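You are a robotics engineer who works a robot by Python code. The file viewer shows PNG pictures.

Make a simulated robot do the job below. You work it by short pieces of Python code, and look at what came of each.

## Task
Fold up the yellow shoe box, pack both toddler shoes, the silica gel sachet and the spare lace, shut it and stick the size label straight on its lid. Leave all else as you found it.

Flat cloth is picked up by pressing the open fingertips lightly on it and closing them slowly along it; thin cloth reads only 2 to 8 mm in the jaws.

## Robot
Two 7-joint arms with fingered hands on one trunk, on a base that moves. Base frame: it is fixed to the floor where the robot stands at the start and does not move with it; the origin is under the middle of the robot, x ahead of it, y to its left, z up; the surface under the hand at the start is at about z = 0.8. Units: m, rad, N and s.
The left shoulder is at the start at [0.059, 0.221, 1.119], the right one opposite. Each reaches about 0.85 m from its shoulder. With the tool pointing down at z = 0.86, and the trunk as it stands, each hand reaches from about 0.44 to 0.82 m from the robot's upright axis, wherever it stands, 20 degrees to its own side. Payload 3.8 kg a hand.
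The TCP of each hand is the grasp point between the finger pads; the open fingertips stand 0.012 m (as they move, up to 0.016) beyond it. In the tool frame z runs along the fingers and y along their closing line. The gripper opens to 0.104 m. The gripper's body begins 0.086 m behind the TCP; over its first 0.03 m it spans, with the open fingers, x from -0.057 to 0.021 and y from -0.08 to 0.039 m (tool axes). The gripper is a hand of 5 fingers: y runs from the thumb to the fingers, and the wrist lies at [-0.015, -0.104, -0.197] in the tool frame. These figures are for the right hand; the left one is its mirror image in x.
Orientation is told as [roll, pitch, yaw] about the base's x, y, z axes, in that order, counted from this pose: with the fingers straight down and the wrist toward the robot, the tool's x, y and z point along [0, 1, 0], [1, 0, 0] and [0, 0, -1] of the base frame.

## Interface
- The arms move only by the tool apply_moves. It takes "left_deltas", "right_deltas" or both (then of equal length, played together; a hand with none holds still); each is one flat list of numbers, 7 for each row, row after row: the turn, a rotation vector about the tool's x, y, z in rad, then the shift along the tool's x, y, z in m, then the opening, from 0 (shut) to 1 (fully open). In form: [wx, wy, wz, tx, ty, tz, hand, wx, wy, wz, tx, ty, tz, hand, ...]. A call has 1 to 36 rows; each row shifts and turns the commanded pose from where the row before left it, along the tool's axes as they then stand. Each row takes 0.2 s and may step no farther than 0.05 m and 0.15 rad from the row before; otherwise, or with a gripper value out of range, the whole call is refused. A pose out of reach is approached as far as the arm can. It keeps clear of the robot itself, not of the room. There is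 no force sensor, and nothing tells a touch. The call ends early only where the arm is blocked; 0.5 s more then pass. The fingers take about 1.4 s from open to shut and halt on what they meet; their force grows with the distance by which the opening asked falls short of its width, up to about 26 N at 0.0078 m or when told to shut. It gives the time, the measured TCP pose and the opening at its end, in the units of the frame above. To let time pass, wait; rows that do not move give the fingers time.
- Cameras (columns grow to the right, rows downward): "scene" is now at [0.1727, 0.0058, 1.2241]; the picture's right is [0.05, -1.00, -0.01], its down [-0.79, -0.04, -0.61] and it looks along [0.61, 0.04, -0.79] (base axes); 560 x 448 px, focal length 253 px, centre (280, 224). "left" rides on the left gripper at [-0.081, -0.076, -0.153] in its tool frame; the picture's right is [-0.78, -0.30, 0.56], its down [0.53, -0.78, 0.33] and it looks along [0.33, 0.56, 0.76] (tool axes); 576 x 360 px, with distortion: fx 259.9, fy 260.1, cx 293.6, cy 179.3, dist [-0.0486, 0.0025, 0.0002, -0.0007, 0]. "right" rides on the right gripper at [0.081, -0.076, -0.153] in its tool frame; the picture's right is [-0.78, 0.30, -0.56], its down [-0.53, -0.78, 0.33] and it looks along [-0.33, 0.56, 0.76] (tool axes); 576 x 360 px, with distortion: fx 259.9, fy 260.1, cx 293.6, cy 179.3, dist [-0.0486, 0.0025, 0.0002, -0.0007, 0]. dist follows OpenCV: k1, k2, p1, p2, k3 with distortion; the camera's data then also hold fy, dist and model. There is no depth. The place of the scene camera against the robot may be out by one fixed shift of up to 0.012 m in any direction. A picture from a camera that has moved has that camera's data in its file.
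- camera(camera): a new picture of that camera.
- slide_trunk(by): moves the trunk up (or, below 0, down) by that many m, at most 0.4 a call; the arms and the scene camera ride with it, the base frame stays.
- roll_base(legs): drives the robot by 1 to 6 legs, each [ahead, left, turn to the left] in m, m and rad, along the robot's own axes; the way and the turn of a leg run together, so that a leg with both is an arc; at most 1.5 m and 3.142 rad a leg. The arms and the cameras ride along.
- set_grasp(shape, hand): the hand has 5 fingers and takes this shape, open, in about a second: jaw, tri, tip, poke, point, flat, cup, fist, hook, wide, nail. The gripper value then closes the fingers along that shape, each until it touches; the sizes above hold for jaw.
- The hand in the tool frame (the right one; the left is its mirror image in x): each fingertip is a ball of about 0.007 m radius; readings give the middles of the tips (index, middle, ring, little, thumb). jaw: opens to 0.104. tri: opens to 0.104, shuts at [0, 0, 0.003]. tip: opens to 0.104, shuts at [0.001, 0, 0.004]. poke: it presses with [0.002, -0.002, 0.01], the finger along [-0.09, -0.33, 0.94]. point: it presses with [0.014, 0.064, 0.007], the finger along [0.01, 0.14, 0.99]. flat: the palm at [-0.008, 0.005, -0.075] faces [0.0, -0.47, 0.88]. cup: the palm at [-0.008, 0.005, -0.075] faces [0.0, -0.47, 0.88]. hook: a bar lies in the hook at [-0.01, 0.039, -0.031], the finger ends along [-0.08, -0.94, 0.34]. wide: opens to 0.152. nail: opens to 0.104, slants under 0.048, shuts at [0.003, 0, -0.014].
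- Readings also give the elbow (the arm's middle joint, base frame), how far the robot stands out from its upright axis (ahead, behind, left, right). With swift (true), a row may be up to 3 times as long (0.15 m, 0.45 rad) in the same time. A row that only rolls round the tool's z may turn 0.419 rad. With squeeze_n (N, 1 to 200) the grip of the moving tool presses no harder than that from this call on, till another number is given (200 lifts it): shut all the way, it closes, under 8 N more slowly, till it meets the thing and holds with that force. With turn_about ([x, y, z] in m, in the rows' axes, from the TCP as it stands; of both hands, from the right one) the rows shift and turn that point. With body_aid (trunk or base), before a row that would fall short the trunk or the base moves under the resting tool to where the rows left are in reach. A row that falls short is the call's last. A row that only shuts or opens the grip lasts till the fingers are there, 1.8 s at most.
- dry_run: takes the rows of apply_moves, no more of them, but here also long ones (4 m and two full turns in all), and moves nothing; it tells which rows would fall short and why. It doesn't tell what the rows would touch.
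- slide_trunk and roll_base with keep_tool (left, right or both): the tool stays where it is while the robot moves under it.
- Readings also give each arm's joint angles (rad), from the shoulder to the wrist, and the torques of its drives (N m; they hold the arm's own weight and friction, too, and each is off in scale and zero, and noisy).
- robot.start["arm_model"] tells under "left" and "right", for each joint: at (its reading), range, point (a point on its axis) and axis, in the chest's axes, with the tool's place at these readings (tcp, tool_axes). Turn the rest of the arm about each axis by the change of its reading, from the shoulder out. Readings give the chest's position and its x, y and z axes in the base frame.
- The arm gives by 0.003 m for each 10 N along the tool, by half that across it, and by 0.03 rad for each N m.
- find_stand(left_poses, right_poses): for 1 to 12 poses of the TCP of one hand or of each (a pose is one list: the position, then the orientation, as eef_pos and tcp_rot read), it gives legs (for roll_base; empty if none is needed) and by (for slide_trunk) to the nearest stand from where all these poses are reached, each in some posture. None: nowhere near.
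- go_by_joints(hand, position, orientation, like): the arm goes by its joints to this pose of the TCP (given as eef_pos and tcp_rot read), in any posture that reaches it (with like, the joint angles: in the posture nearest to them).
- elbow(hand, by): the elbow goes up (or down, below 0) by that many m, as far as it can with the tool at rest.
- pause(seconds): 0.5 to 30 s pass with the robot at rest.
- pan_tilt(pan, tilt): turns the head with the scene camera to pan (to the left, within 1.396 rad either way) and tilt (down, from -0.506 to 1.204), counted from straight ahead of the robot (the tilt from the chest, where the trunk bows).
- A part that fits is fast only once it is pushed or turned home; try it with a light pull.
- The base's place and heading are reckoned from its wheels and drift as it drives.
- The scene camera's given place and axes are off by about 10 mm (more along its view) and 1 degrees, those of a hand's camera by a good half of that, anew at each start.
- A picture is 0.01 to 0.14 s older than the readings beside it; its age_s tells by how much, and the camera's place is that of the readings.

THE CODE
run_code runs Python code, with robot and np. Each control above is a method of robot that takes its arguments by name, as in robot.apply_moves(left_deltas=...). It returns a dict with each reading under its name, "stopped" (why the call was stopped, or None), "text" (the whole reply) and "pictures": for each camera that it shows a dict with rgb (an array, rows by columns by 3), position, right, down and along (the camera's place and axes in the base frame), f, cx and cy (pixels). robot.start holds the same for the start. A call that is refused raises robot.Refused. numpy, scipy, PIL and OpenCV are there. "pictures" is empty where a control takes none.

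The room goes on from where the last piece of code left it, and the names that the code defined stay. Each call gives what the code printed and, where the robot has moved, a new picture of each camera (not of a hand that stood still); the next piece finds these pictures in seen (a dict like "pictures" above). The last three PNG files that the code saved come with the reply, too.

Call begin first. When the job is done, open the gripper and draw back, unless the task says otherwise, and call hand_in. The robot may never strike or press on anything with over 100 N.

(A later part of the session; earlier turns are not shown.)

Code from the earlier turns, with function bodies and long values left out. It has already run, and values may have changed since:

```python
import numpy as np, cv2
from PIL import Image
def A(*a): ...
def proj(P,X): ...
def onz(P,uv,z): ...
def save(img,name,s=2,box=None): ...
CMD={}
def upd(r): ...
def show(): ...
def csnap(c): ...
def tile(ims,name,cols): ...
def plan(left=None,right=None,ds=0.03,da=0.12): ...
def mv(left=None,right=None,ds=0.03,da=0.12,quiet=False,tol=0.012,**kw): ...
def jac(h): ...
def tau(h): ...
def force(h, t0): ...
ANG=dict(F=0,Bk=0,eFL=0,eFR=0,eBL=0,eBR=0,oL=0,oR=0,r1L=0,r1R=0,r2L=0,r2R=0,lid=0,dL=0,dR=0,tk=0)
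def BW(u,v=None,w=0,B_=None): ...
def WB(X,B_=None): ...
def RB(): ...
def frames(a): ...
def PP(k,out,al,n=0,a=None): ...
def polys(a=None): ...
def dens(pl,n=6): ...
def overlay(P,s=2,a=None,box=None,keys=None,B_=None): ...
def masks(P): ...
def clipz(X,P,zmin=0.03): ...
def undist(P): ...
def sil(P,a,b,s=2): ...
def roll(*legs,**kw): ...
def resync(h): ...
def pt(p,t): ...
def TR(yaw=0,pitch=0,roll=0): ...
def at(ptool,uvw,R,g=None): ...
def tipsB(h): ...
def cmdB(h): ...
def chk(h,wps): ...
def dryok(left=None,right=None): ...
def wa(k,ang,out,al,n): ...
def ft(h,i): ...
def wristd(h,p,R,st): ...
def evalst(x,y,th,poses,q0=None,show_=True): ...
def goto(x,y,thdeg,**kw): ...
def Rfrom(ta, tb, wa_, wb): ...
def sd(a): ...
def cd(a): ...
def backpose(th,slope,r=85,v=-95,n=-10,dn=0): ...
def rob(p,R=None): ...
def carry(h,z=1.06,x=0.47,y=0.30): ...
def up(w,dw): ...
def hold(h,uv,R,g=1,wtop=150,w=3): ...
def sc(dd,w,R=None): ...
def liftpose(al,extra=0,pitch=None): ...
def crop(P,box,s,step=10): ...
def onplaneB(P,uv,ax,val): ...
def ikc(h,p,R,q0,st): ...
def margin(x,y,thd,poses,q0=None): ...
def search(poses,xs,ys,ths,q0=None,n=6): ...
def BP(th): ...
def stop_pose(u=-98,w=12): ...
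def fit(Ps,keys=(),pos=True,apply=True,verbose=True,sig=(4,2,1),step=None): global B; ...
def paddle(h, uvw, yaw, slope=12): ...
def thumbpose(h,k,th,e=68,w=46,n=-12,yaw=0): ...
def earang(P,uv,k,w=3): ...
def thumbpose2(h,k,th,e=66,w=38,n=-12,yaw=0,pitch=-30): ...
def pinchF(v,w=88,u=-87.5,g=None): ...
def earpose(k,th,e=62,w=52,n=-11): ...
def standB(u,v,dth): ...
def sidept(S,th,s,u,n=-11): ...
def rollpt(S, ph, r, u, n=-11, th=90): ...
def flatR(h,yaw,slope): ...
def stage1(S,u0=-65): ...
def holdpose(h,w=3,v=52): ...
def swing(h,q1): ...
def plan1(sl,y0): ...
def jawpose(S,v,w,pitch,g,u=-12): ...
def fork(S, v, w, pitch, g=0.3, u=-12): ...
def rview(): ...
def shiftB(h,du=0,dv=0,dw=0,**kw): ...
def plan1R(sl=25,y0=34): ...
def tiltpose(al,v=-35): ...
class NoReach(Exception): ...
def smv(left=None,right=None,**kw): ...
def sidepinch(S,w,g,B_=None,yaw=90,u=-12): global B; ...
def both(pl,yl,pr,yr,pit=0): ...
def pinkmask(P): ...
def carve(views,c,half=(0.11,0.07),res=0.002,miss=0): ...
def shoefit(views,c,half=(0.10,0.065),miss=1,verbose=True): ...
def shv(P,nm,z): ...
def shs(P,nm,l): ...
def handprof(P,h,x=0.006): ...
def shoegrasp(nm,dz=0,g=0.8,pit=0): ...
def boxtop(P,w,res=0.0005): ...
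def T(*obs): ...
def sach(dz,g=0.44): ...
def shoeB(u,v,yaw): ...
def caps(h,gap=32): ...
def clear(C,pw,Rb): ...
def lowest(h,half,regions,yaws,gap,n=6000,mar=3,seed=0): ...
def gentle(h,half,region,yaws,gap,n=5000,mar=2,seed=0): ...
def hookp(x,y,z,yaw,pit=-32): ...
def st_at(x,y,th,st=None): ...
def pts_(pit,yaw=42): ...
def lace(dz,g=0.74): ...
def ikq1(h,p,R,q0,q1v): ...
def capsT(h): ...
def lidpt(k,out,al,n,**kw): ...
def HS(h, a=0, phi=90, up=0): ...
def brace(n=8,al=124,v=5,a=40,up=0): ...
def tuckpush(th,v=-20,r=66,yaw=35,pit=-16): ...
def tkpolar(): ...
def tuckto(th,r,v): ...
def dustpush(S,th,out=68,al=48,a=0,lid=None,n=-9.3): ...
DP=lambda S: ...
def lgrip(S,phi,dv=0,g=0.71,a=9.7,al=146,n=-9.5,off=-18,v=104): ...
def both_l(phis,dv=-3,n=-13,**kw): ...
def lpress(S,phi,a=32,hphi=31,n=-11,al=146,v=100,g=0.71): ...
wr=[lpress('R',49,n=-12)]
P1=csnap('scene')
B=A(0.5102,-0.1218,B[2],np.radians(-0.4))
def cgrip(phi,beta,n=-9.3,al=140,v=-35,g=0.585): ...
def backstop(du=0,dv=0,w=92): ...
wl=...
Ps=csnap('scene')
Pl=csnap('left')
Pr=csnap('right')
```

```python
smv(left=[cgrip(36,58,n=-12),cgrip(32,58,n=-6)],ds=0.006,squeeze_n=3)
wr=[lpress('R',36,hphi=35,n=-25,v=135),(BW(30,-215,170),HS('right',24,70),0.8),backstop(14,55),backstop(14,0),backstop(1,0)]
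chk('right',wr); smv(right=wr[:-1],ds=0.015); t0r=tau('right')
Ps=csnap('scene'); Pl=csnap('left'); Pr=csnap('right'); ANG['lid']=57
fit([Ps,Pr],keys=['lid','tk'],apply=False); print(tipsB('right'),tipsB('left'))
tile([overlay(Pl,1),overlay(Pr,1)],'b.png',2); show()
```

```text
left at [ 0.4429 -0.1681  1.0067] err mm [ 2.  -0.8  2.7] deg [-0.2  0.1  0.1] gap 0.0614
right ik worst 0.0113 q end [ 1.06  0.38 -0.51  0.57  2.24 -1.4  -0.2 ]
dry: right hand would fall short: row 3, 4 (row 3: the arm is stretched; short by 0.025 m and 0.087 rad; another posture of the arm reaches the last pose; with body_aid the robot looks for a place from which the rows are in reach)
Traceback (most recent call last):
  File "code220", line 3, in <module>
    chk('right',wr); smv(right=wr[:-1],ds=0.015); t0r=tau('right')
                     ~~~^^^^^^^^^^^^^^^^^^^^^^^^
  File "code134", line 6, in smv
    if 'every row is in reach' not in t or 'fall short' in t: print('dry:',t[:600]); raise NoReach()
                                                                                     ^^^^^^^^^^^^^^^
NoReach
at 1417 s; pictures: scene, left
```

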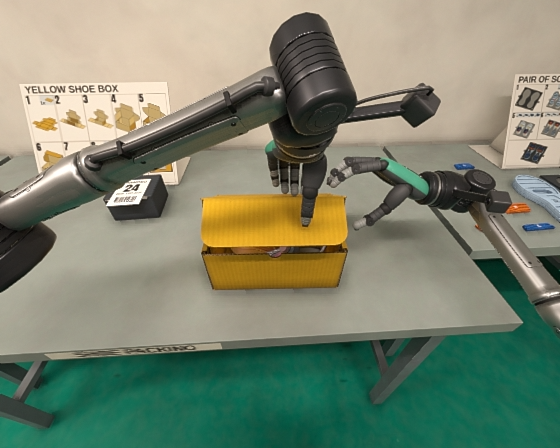

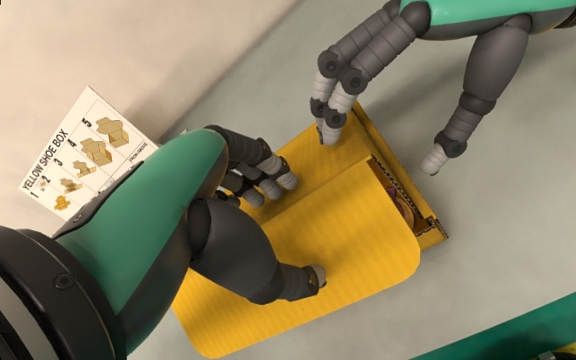

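```python
def backstop(du=0,dv=0,w=96): return at(A(0.006,0.059,0.004),(95+du,-109-dv,w),HS('right',15,92),1)
wr=[lpress('R',36,hphi=35,n=-22,v=135),(BW(10,-200,160),HS('right',15,70),1),backstop(8,40),backstop(8,0),backstop(0,0)]
chk('right',wr); smv(right=wr[:-1],ds=0.015); t0r=tau('right')
Ps=csnap('scene'); Pl=csnap('left'); Pr=csnap('right'); ANG['lid']=57
fit([Ps,Pr],keys=['lid','tk'],apply=False); print(tipsB('right'),tipsB('left'))
tile([overlay(Pl,1),overlay(Pr,1)],'b.png',2); show()
```

```text
right ik worst 0.0 q end [ 0.8   0.57 -0.52  1.08  2.33 -1.06 -0.03]
right at [ 0.5561 -0.2495  0.8994] err mm [-0.1  0.8  2.7] deg [ 0.1 -0.1  0.2] gap 0.0965
fit 4073 -> 3679 B [ 0.5107 -0.1226] -0.06 {'F': 88.0, 'Bk': 91.0, 'eFL': 86.0, 'eFR': 87.0, 'eBL': 88.0, 'eBR': 87.0, 'oL': 90.0, 'oR': 90.0, 'r1L': 90.0, 'r1R': 90.0, 'r2L': 90.0, 'r2R': 90.0, 'lid': 56.5, 'dL': 90.0, 'dR': 90.0, 'tk': 64.5}
[[ 101.8 -108.1   98. ]
 [ 102.1 -108.6   82.3]
 [ 103.5 -111.5   65.5]
 [ 104.7 -130.4   50.2]
 [ -11.4 -141.8   96.7]] [[ -28.5  -52.4  197.6]
 [ -28.7  -35.9  197.2]
 [ -28.7  -20.4  200.8]
 [ -27.7   -3.8  213.2]
 [-105.1  -46.6  198.9]]
left [ 0.4426 -0.1681  1.0062] [-0.2  0.2 -0.3] gap 0.0614 jaw q [ 1.63  0.28 -1.2   1.81  0.87 -1.81  1.31] elb [0.29 0.15 1.09]
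right [ 0.5561 -0.2495  0.8994] [90.6  1.8 14.8] gap 0.0965 jaw q [ 0.84  0.56 -0.55  1.03  2.34 -1.08 -0.05] elb [ 0.18 -0.48  0.93]
t 1421.4 stopped None base [-0.0578, -0.1225, -0.004] trunk [-0.198, 0.258]
at 1422 s; pictures: scene, right, b.png
```

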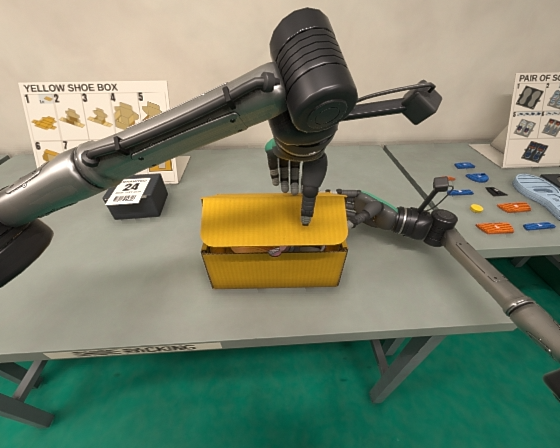

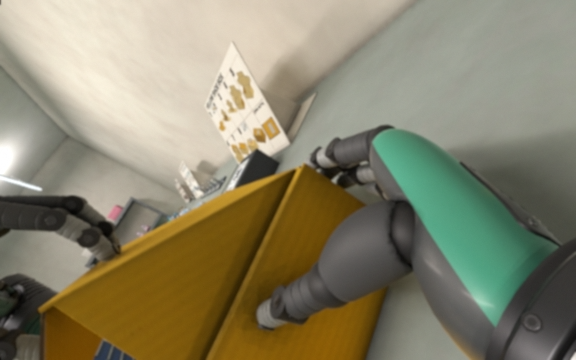

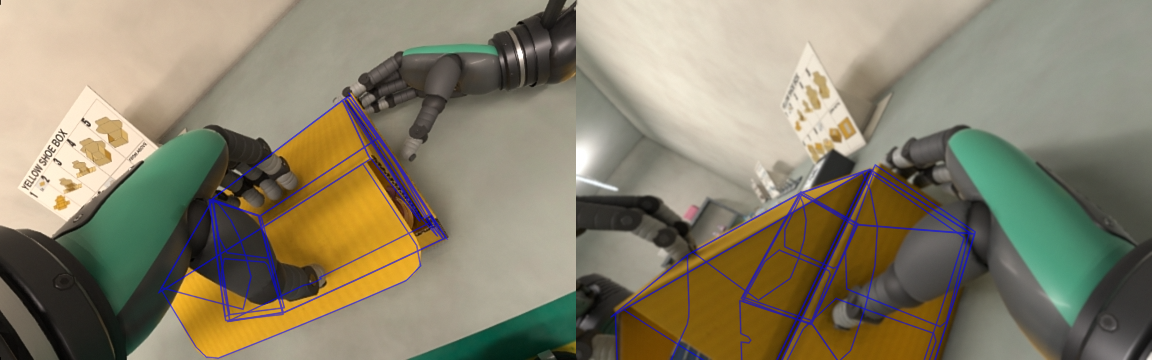

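```python
smv(right=[backstop(0,0)],ds=0.003,quiet=True); print(np.round(force('right',t0r),1))
smv(left=[cgrip(32,48,n=-6),cgrip(31,36,n=-6),cgrip(31,25,n=-6)],ds=0.006,da=0.05)
print(tipsB('left')[[1,4]],np.round(force('right',t0r),1))
Ps=csnap('scene'); Pl=csnap('left'); ANG['lid']=58; ANG['tk']=92
fit([Ps,Pl],keys=['lid','tk'],apply=False)
save(overlay(Ps,4,box=(170,150,400,310)),'a.png',1); save(overlay(Pl,2),'b.png',1)
```

```text
[-2.7 -1.2  0.6]
left at [ 0.4413 -0.1677  0.9814] err mm [-2.4 -0.4  1. ] deg [-0.2  0.3  0.1] gap 0.0616
[[-36.2 -36.  193.8]
 [-99.6 -45.6 151.4]] [-1.  -0.6  0.4]
fit 9220 -> 6453 B [ 0.5072 -0.1234] -0.9 {'F': 88.0, 'Bk': 91.0, 'eFL': 86.0, 'eFR': 87.0, 'eBL': 88.0, 'eBR': 87.0, 'oL': 90.0, 'oR': 90.0, 'r1L': 90.0, 'r1R': 90.0, 'r2L': 90.0, 'r2R': 90.0, 'lid': 61.2, 'dL': 90.0, 'dR': 90.0, 'tk': 85.1}
at 1428 s; pictures: scene, right, left, a.png, b.png
```

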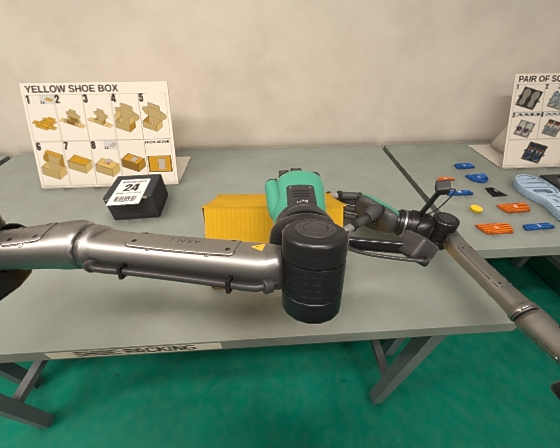

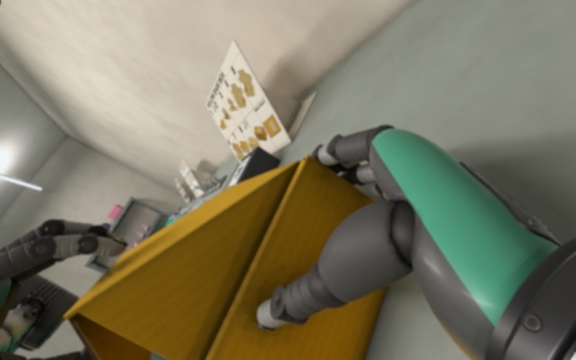

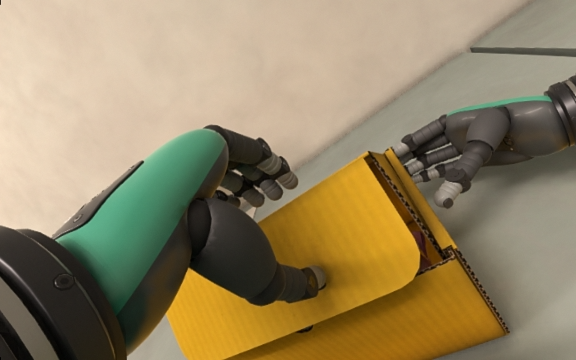

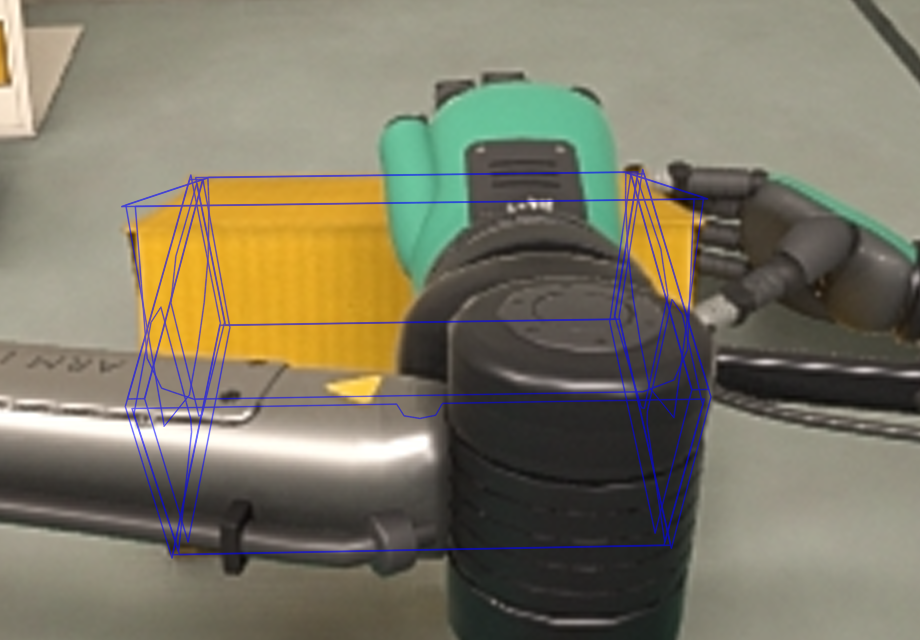

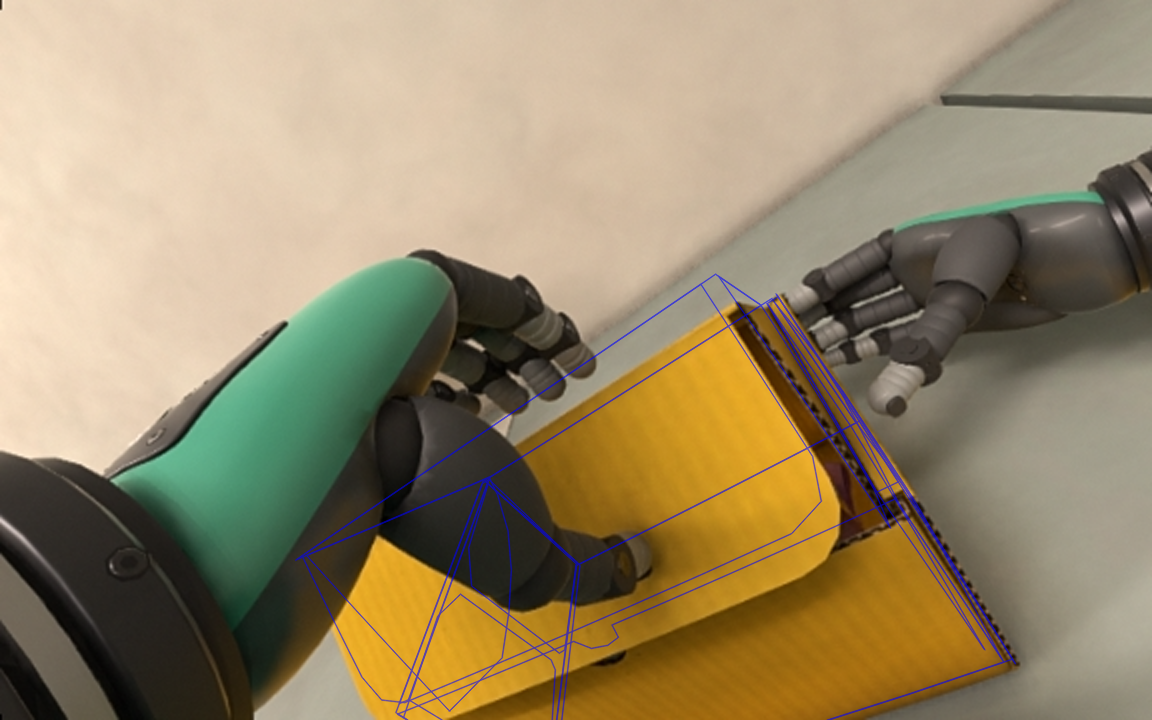

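```python
TH=A(0,-(0.0075+0.052*0.585),0.003)
print(np.round(WB(CMD['left'][0]+CMD['left'][1]@TH),1))
def thumbto(u,w,pit,v=-46): return at(TH,(u,v,w),TR(0,pit),0.585)
ims=[]
for u,w,pit in((-90,153,-32),(-82,153,-29)):
    smv(left=[thumbto(u,w,pit)],ds=0.004,da=0.04,quiet=True); print(tipsB('left')[[1,4]],np.round(force('right',t0r),1))
    Ps=csnap('scene'); Pl=csnap('left'); ANG['lid']=60; ANG['tk']+=6
    a_,b_=fit([Ps,Pl],keys=['lid','tk'],apply=False); print('tip',np.round(PP('tk',81,0,-2.3,a_),1),'wall',np.round(PP('F',116,0,0,a_),1))
    ims.append(overlay(Pl,2,a=a_,B_=b_,box=(180,100,540,360)))
tile(ims,'b.png',2); save(Pl,'a.png',4,box=(300,130,520,350))
```

```text
[-96.  -46.  151.9]
[[-28.6 -35.  193.5]
 [-93.4 -45.  154.5]] [-5.7  0.3  0.7]
fit 8577 -> 6505 B [ 0.5053 -0.1243] -2.58 {'F': 88.0, 'Bk': 91.0, 'eFL': 86.0, 'eFR': 87.0, 'eBL': 88.0, 'eBR': 87.0, 'oL': 90.0, 'oR': 90.0, 'r1L': 90.0, 'r1R': 90.0, 'r2L': 90.0, 'r2R': 90.0, 'lid': 59.9, 'dL': 90.0, 'dR': 90.0, 'tk': 95.1}
tip [-98.7   0.  125.2] wall [-90.    0.  115.9]
[[-18.7 -35.9 190.5]
 [-85.9 -45.6 154.3]] [-4.9  0.   0.8]
fit 7953 -> 6152 B [ 0.5053 -0.1225] -2.84 {'F': 88.0, 'Bk': 91.0, 'eFL': 86.0, 'eFR': 87.0, 'eBL': 88.0, 'eBR': 87.0, 'oL': 90.0, 'oR': 90.0, 'r1L': 90.0, 'r1R': 90.0, 'r2L': 90.0, 'r2R': 90.0, 'lid': 58.9, 'dL': 90.0, 'dR': 90.0, 'tk': 101.6}
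tip [-90.1   0.  124.5] wall [-90.    0.  115.9]
at 1434 s; pictures: scene, left, b.png, a.png
```

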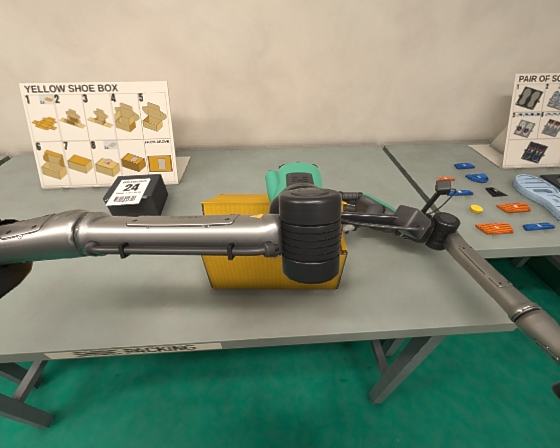

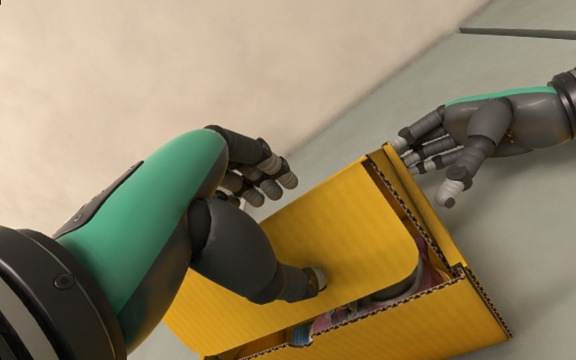

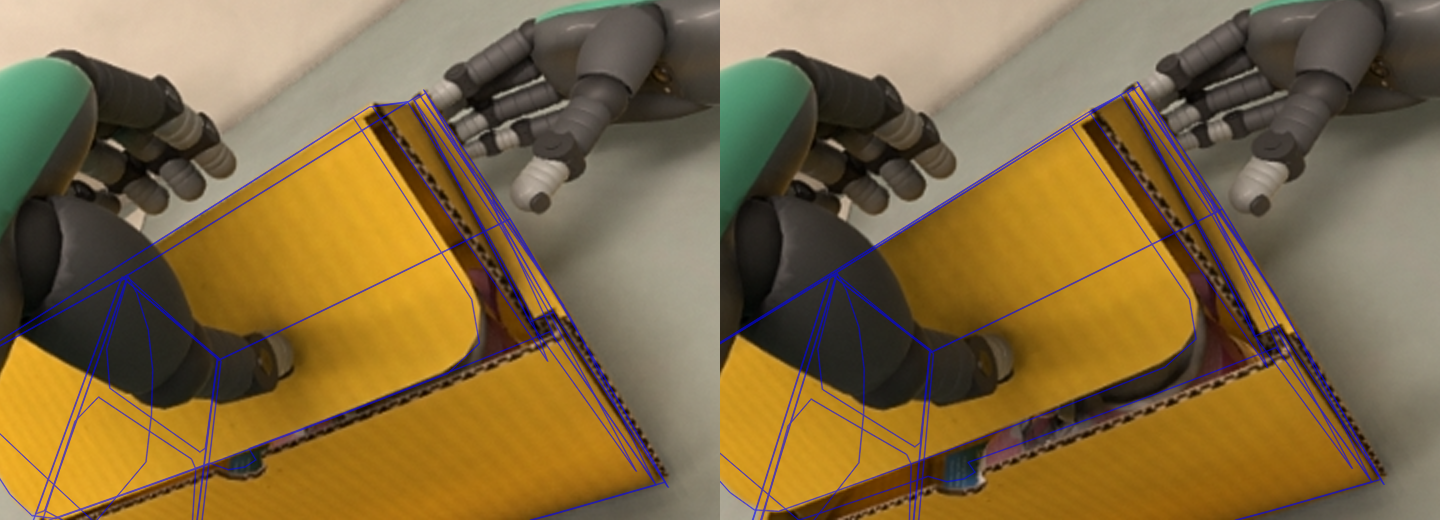

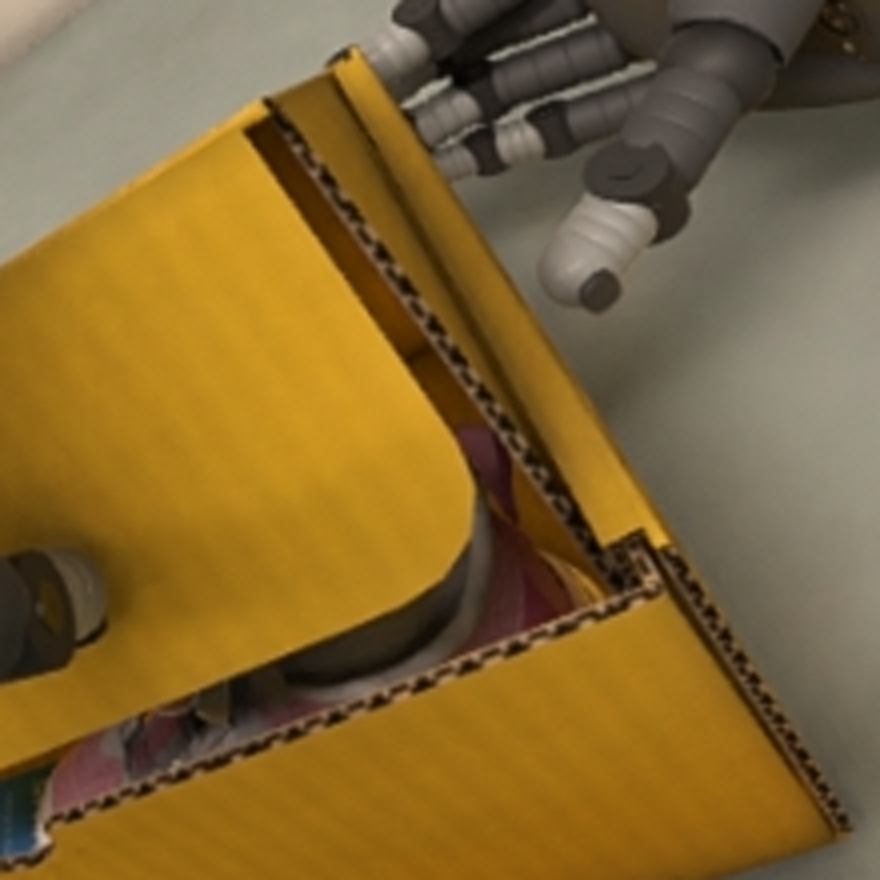

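```python
import inspect
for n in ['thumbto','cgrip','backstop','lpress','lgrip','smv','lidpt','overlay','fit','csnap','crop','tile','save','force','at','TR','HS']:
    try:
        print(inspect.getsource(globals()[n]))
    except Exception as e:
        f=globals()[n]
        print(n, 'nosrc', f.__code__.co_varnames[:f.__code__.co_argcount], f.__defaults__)
show()
print(B, ANG)
```

```text
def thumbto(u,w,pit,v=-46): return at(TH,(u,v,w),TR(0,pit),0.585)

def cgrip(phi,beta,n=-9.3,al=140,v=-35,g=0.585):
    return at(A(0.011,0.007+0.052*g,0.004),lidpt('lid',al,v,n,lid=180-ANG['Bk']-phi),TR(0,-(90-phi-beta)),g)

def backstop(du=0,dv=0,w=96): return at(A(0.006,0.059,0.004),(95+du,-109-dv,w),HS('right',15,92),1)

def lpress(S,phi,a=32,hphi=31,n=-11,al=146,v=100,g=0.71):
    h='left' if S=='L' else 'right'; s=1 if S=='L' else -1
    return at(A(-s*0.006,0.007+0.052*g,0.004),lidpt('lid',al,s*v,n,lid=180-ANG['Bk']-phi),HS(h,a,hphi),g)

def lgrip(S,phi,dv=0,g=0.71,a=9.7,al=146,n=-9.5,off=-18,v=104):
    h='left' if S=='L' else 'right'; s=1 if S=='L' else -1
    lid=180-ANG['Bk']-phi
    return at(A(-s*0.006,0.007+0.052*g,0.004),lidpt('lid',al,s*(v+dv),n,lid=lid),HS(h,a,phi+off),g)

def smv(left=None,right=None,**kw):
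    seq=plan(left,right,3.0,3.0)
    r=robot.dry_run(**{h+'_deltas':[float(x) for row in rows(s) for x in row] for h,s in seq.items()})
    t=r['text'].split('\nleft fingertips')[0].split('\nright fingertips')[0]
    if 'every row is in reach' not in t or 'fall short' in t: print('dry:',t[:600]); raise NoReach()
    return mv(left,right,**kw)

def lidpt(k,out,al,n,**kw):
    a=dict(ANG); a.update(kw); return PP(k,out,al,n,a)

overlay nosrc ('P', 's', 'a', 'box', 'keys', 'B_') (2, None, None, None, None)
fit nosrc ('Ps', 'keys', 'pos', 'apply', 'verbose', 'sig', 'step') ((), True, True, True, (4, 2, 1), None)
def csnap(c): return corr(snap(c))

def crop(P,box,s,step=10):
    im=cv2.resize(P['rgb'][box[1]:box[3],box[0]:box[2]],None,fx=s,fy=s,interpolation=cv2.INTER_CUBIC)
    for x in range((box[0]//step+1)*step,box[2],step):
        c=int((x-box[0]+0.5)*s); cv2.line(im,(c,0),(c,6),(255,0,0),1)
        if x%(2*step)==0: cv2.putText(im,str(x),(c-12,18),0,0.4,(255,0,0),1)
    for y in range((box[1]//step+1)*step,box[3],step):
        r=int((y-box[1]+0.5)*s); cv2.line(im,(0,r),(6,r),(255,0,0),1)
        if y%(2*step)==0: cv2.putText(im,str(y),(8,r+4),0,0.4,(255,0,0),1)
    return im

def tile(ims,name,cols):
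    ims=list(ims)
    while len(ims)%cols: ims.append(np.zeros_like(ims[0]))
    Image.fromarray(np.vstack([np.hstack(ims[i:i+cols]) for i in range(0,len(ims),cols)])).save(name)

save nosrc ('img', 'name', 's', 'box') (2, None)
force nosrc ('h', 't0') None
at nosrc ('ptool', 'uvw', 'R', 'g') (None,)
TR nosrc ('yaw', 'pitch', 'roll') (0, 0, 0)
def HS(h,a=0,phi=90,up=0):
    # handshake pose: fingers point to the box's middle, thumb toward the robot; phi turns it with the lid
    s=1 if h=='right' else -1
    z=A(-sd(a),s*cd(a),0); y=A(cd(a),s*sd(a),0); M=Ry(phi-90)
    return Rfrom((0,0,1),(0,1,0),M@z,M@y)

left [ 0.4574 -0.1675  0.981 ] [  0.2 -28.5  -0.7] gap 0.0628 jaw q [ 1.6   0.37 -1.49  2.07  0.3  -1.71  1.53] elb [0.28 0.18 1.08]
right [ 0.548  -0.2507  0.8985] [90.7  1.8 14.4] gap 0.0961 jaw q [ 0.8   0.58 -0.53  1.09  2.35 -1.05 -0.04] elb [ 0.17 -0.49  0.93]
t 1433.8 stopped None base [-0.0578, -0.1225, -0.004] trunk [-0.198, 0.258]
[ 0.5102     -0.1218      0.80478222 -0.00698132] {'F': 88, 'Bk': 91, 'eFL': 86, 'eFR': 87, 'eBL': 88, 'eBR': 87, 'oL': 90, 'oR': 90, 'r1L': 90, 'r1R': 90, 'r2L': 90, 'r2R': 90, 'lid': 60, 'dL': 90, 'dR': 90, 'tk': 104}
at 1434 s; pictures: none, as the robot has not moved
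```

```python
Ps={c:csnap(c) for c in ['scene','left','right']}
save(Ps['scene']['rgb'],'s.png',2)
save(Ps['left']['rgb'],'l.png',2)
save(Ps['right']['rgb'],'r.png',2)
print(TH, tipsB('left') if 'tipsB' in globals() else None)
print(Ps['left']['position'],Ps['left']['along'])
```

```text
[ 0.      -0.03792  0.003  ] [[-16.6 -51.9 191.5]
 [-18.7 -35.9 190.5]
 [-18.3 -19.9 194.4]
 [-23.3  -3.4 205.8]
 [-85.9 -45.6 154.3]]
[ 0.31098805 -0.24923193  1.07654846] [ 0.85164241  0.34364875 -0.39587862]
at 1436 s; pictures: s.png, l.png, r.png
```

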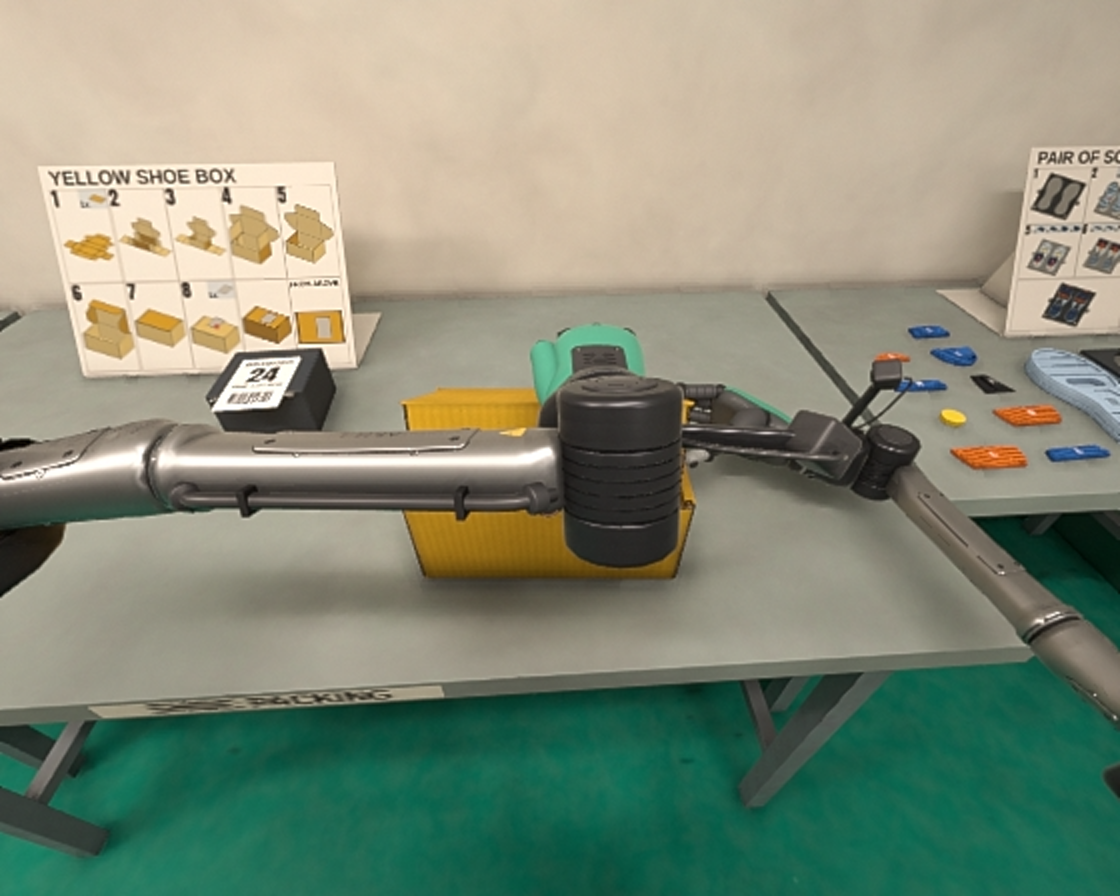

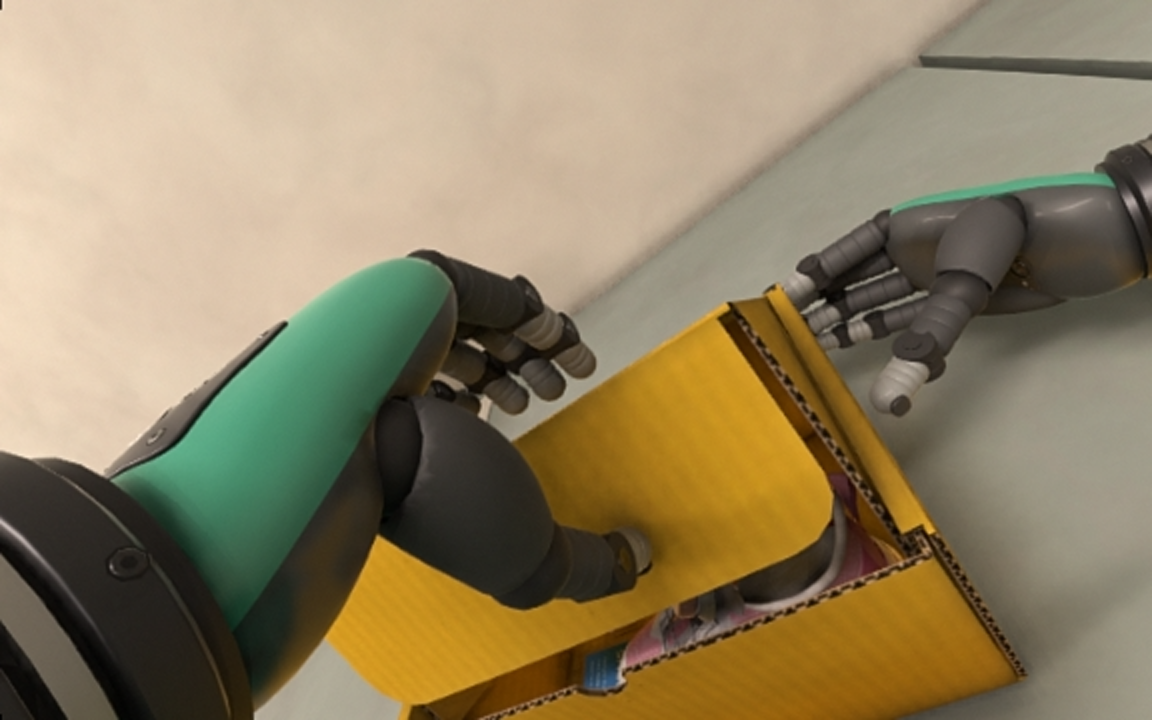

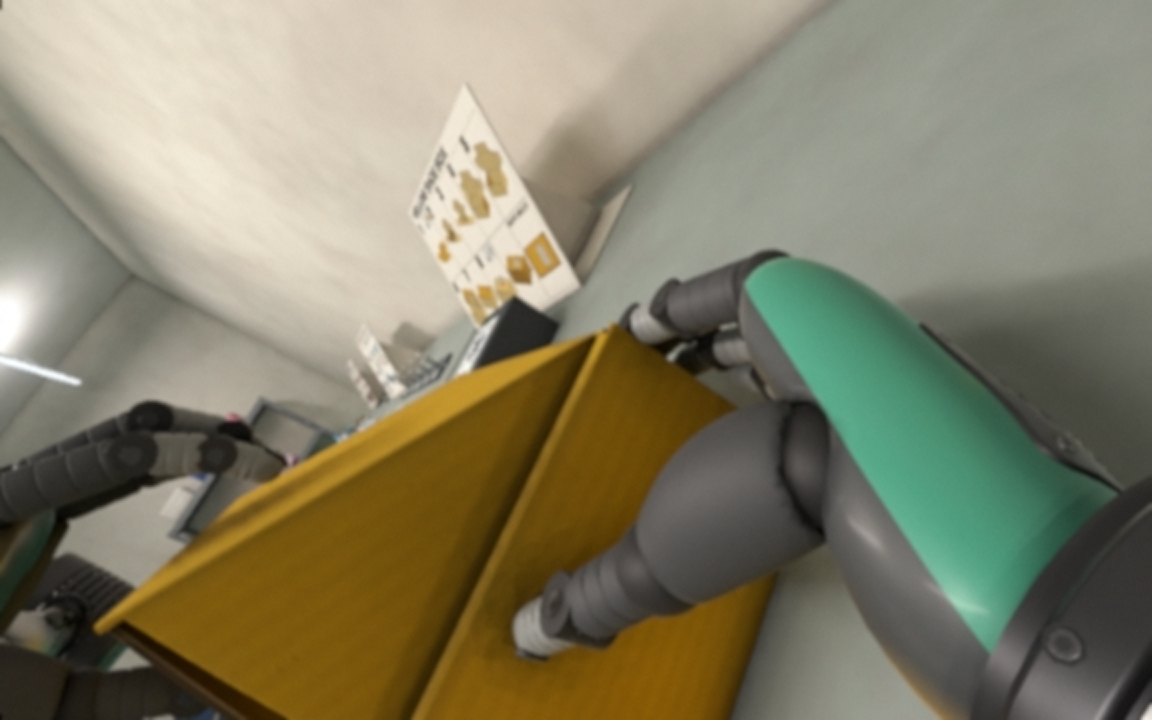

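```python
Bf=A(0.5053,-0.1225,0.8048,np.radians(-2.8))
a=dict(ANG); a.update(lid=59,tk=102)
im=overlay(Ps['left'],3,a,(150,110,560,360),None,Bf)
print(type(im))
try:
    Image.fromarray(im).save('o.png')
except Exception as e: print(e)
for lid in [59,62,65,68,72,76,80,85,89]:
    print(lid,[ (tk,np.round(lidpt('tk',0,0,0,lid=lid,tk=tk),0)[[0,2]]) for tk in (100,)], )
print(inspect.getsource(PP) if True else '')
```

```text
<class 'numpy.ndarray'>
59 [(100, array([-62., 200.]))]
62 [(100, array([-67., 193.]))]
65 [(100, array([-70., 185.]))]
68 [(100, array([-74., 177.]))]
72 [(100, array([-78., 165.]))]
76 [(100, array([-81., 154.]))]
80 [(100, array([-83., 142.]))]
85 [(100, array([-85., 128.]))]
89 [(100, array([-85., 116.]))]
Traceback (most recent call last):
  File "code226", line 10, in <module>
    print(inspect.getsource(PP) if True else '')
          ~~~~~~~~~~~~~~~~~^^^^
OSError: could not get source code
at 1436 s; pictures: o.png
```

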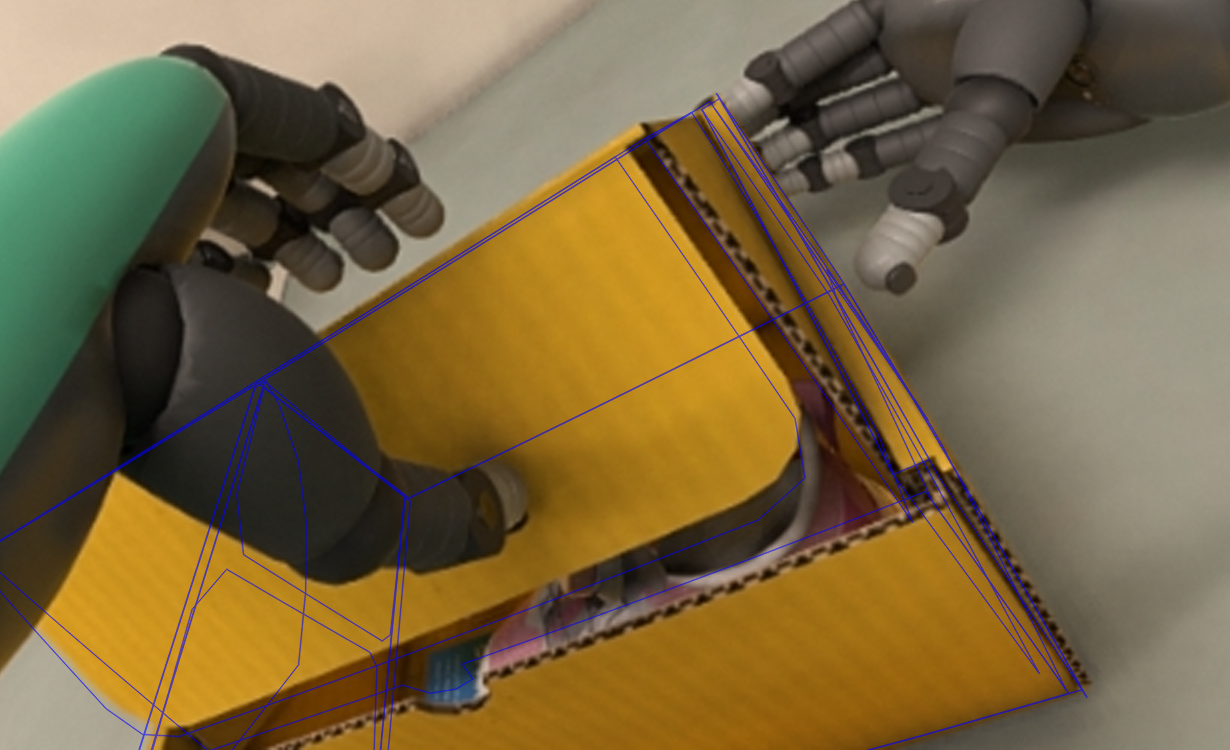

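```python
t0=tau('left'); t0r=tau('right')
smv(left=[thumbto(-79,151,-29),thumbto(-79,144,-28)],ds=0.003,quiet=True)
print(force('left',t0),force('right',t0r))
print(tipsB('left'))
P=csnap('left'); Image.fromarray(crop(P,(150,110,560,360),3)).save('l.png')
```

```text
[-0.54903354  1.36078819 -0.3342379 ] [ 1.83696831 -0.26198713 -0.42386169]
[[-13.3 -51.6 181.3]
 [-15.4 -35.6 180.3]
 [-14.9 -19.6 184. ]
 [-19.8  -3.  195.5]
 [-81.2 -46.1 146.5]]
at 1440 s; pictures: scene, left, l.png
```

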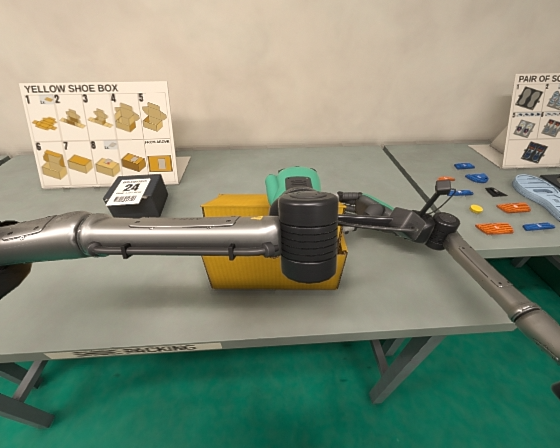

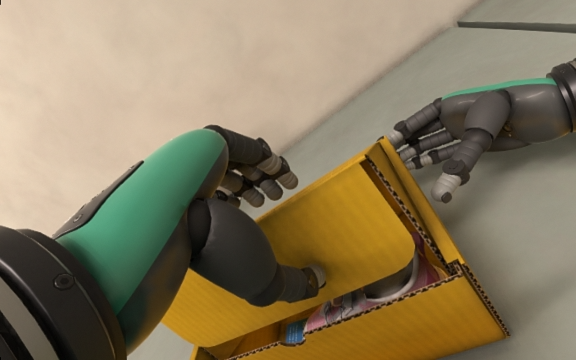

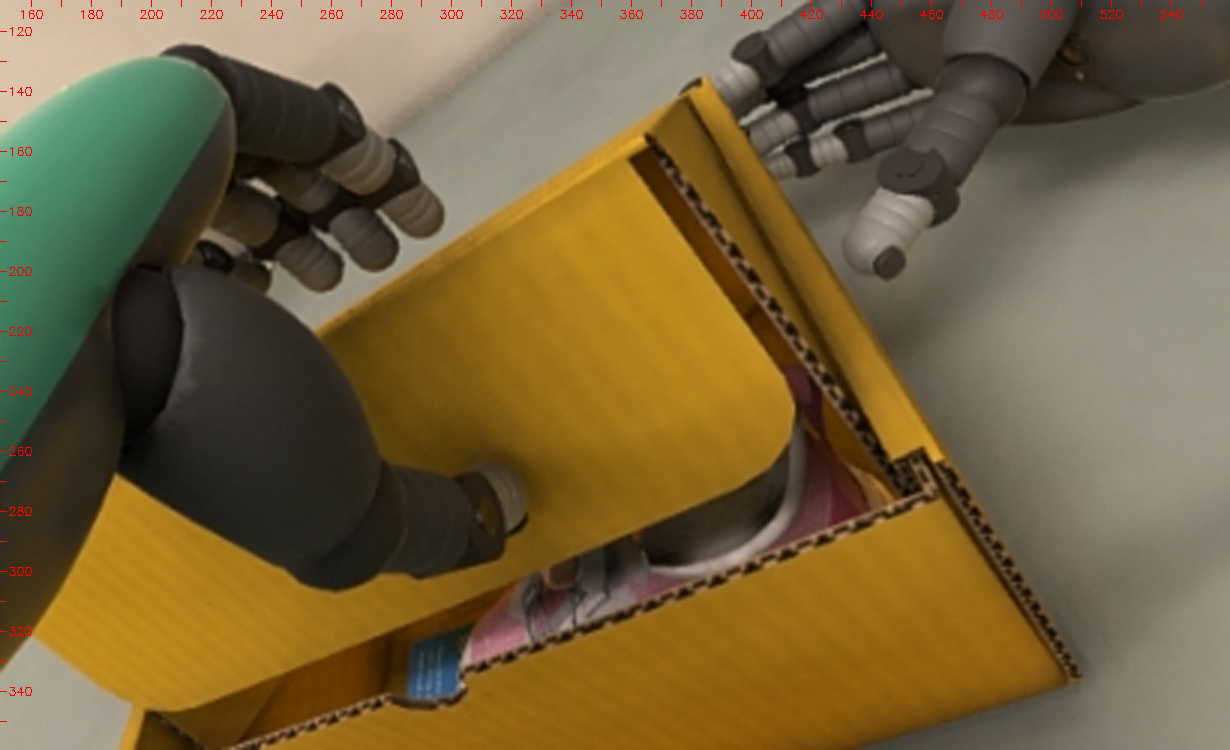

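```python
smv(left=[thumbto(-80,138,-26.5),thumbto(-82,132,-25)],ds=0.003,quiet=True)
print(force('left',t0),force('right',t0r))
print(tipsB('left'))
P=csnap('left'); Image.fromarray(crop(P,(150,110,560,360),3)).save('l.png')
P2=csnap('right'); save(P2['rgb'],'r.png',2)
```

```text
[-0.36971919  1.09196686 -0.54658895] [ 3.1734375  -0.52378718 -0.25582852]
[[-13.  -51.6 166.1]
 [-15.1 -35.6 165.1]
 [-14.5 -19.6 168.9]
 [-18.7  -2.9 180.5]
 [-83.3 -46.1 134.3]]
at 1444 s; pictures: scene, left, l.png, r.png
```

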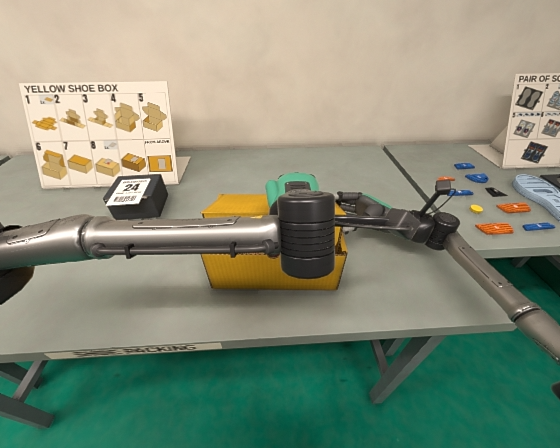

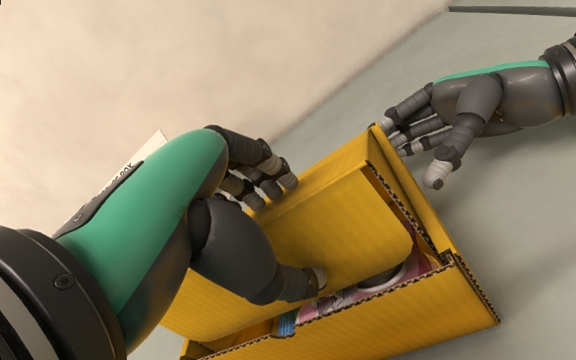

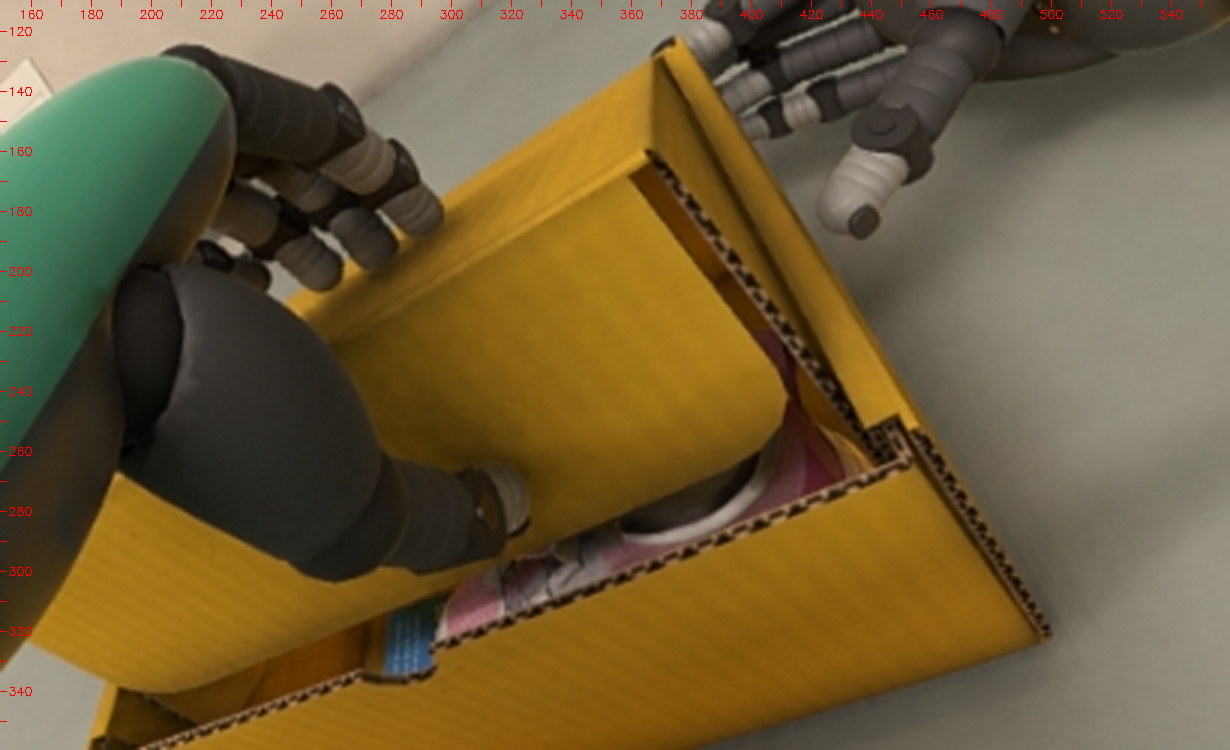

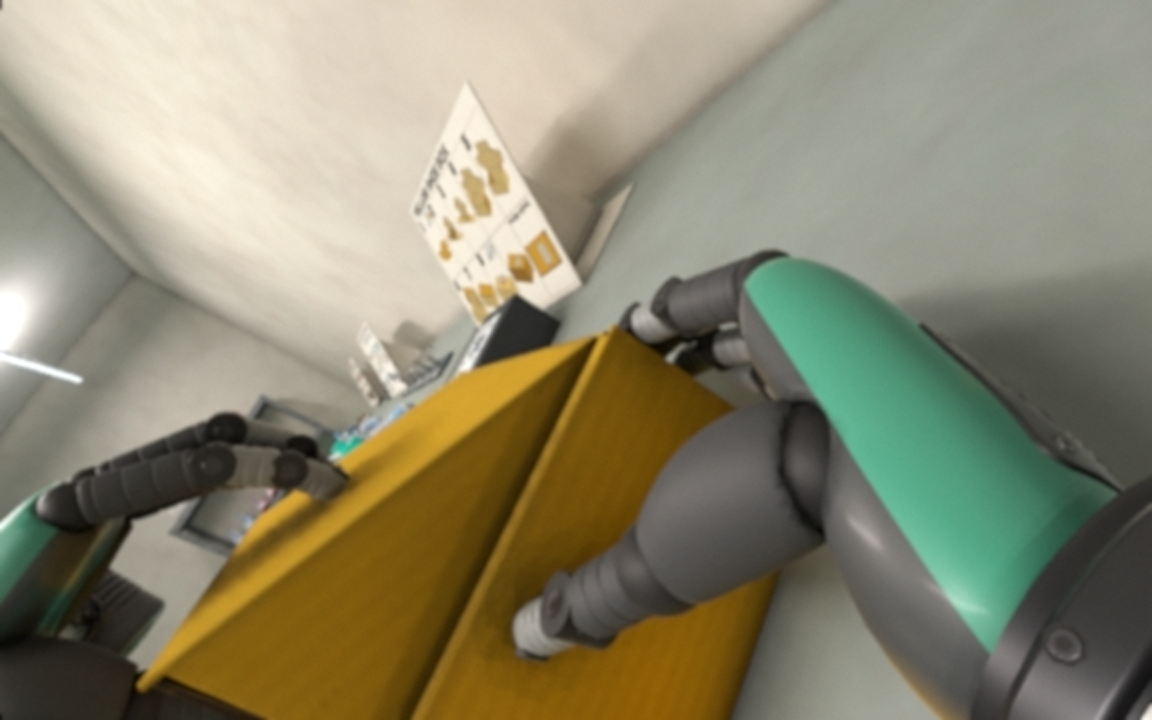

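```python
def ray(P,x,y):
    # via onz at two heights
    a=onz(P,x,y,0.80) if True else None
    return a
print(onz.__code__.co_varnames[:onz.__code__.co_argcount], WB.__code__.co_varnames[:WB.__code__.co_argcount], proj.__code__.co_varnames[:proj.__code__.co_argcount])
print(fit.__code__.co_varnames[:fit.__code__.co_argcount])
B0=B.copy(); ANG0=dict(ANG)
B[:]=Bf; ANG.update(lid=66,tk=102)
r=fit([P,P2],('lid','tk','F'),True,True)
print(B,ANG)
Image.fromarray(overlay(P,3,None,(150,110,560,360))).save('o.png')
Image.fromarray(overlay(P2,3,None,(50,130,420,360))).save('o2.png')
```

```text
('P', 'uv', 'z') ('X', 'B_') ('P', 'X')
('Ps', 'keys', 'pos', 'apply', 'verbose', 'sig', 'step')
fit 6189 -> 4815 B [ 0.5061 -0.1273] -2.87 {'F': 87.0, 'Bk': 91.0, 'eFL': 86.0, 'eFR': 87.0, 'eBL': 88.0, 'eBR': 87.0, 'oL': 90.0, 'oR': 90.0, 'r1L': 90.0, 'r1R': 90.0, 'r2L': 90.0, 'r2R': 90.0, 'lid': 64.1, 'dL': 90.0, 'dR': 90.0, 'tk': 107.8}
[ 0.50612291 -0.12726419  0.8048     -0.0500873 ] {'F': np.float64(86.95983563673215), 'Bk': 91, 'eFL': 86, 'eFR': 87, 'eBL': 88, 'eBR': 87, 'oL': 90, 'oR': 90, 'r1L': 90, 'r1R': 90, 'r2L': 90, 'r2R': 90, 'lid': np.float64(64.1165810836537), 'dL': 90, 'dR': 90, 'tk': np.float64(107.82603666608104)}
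at 1444 s; pictures: o.png, o2.png
```

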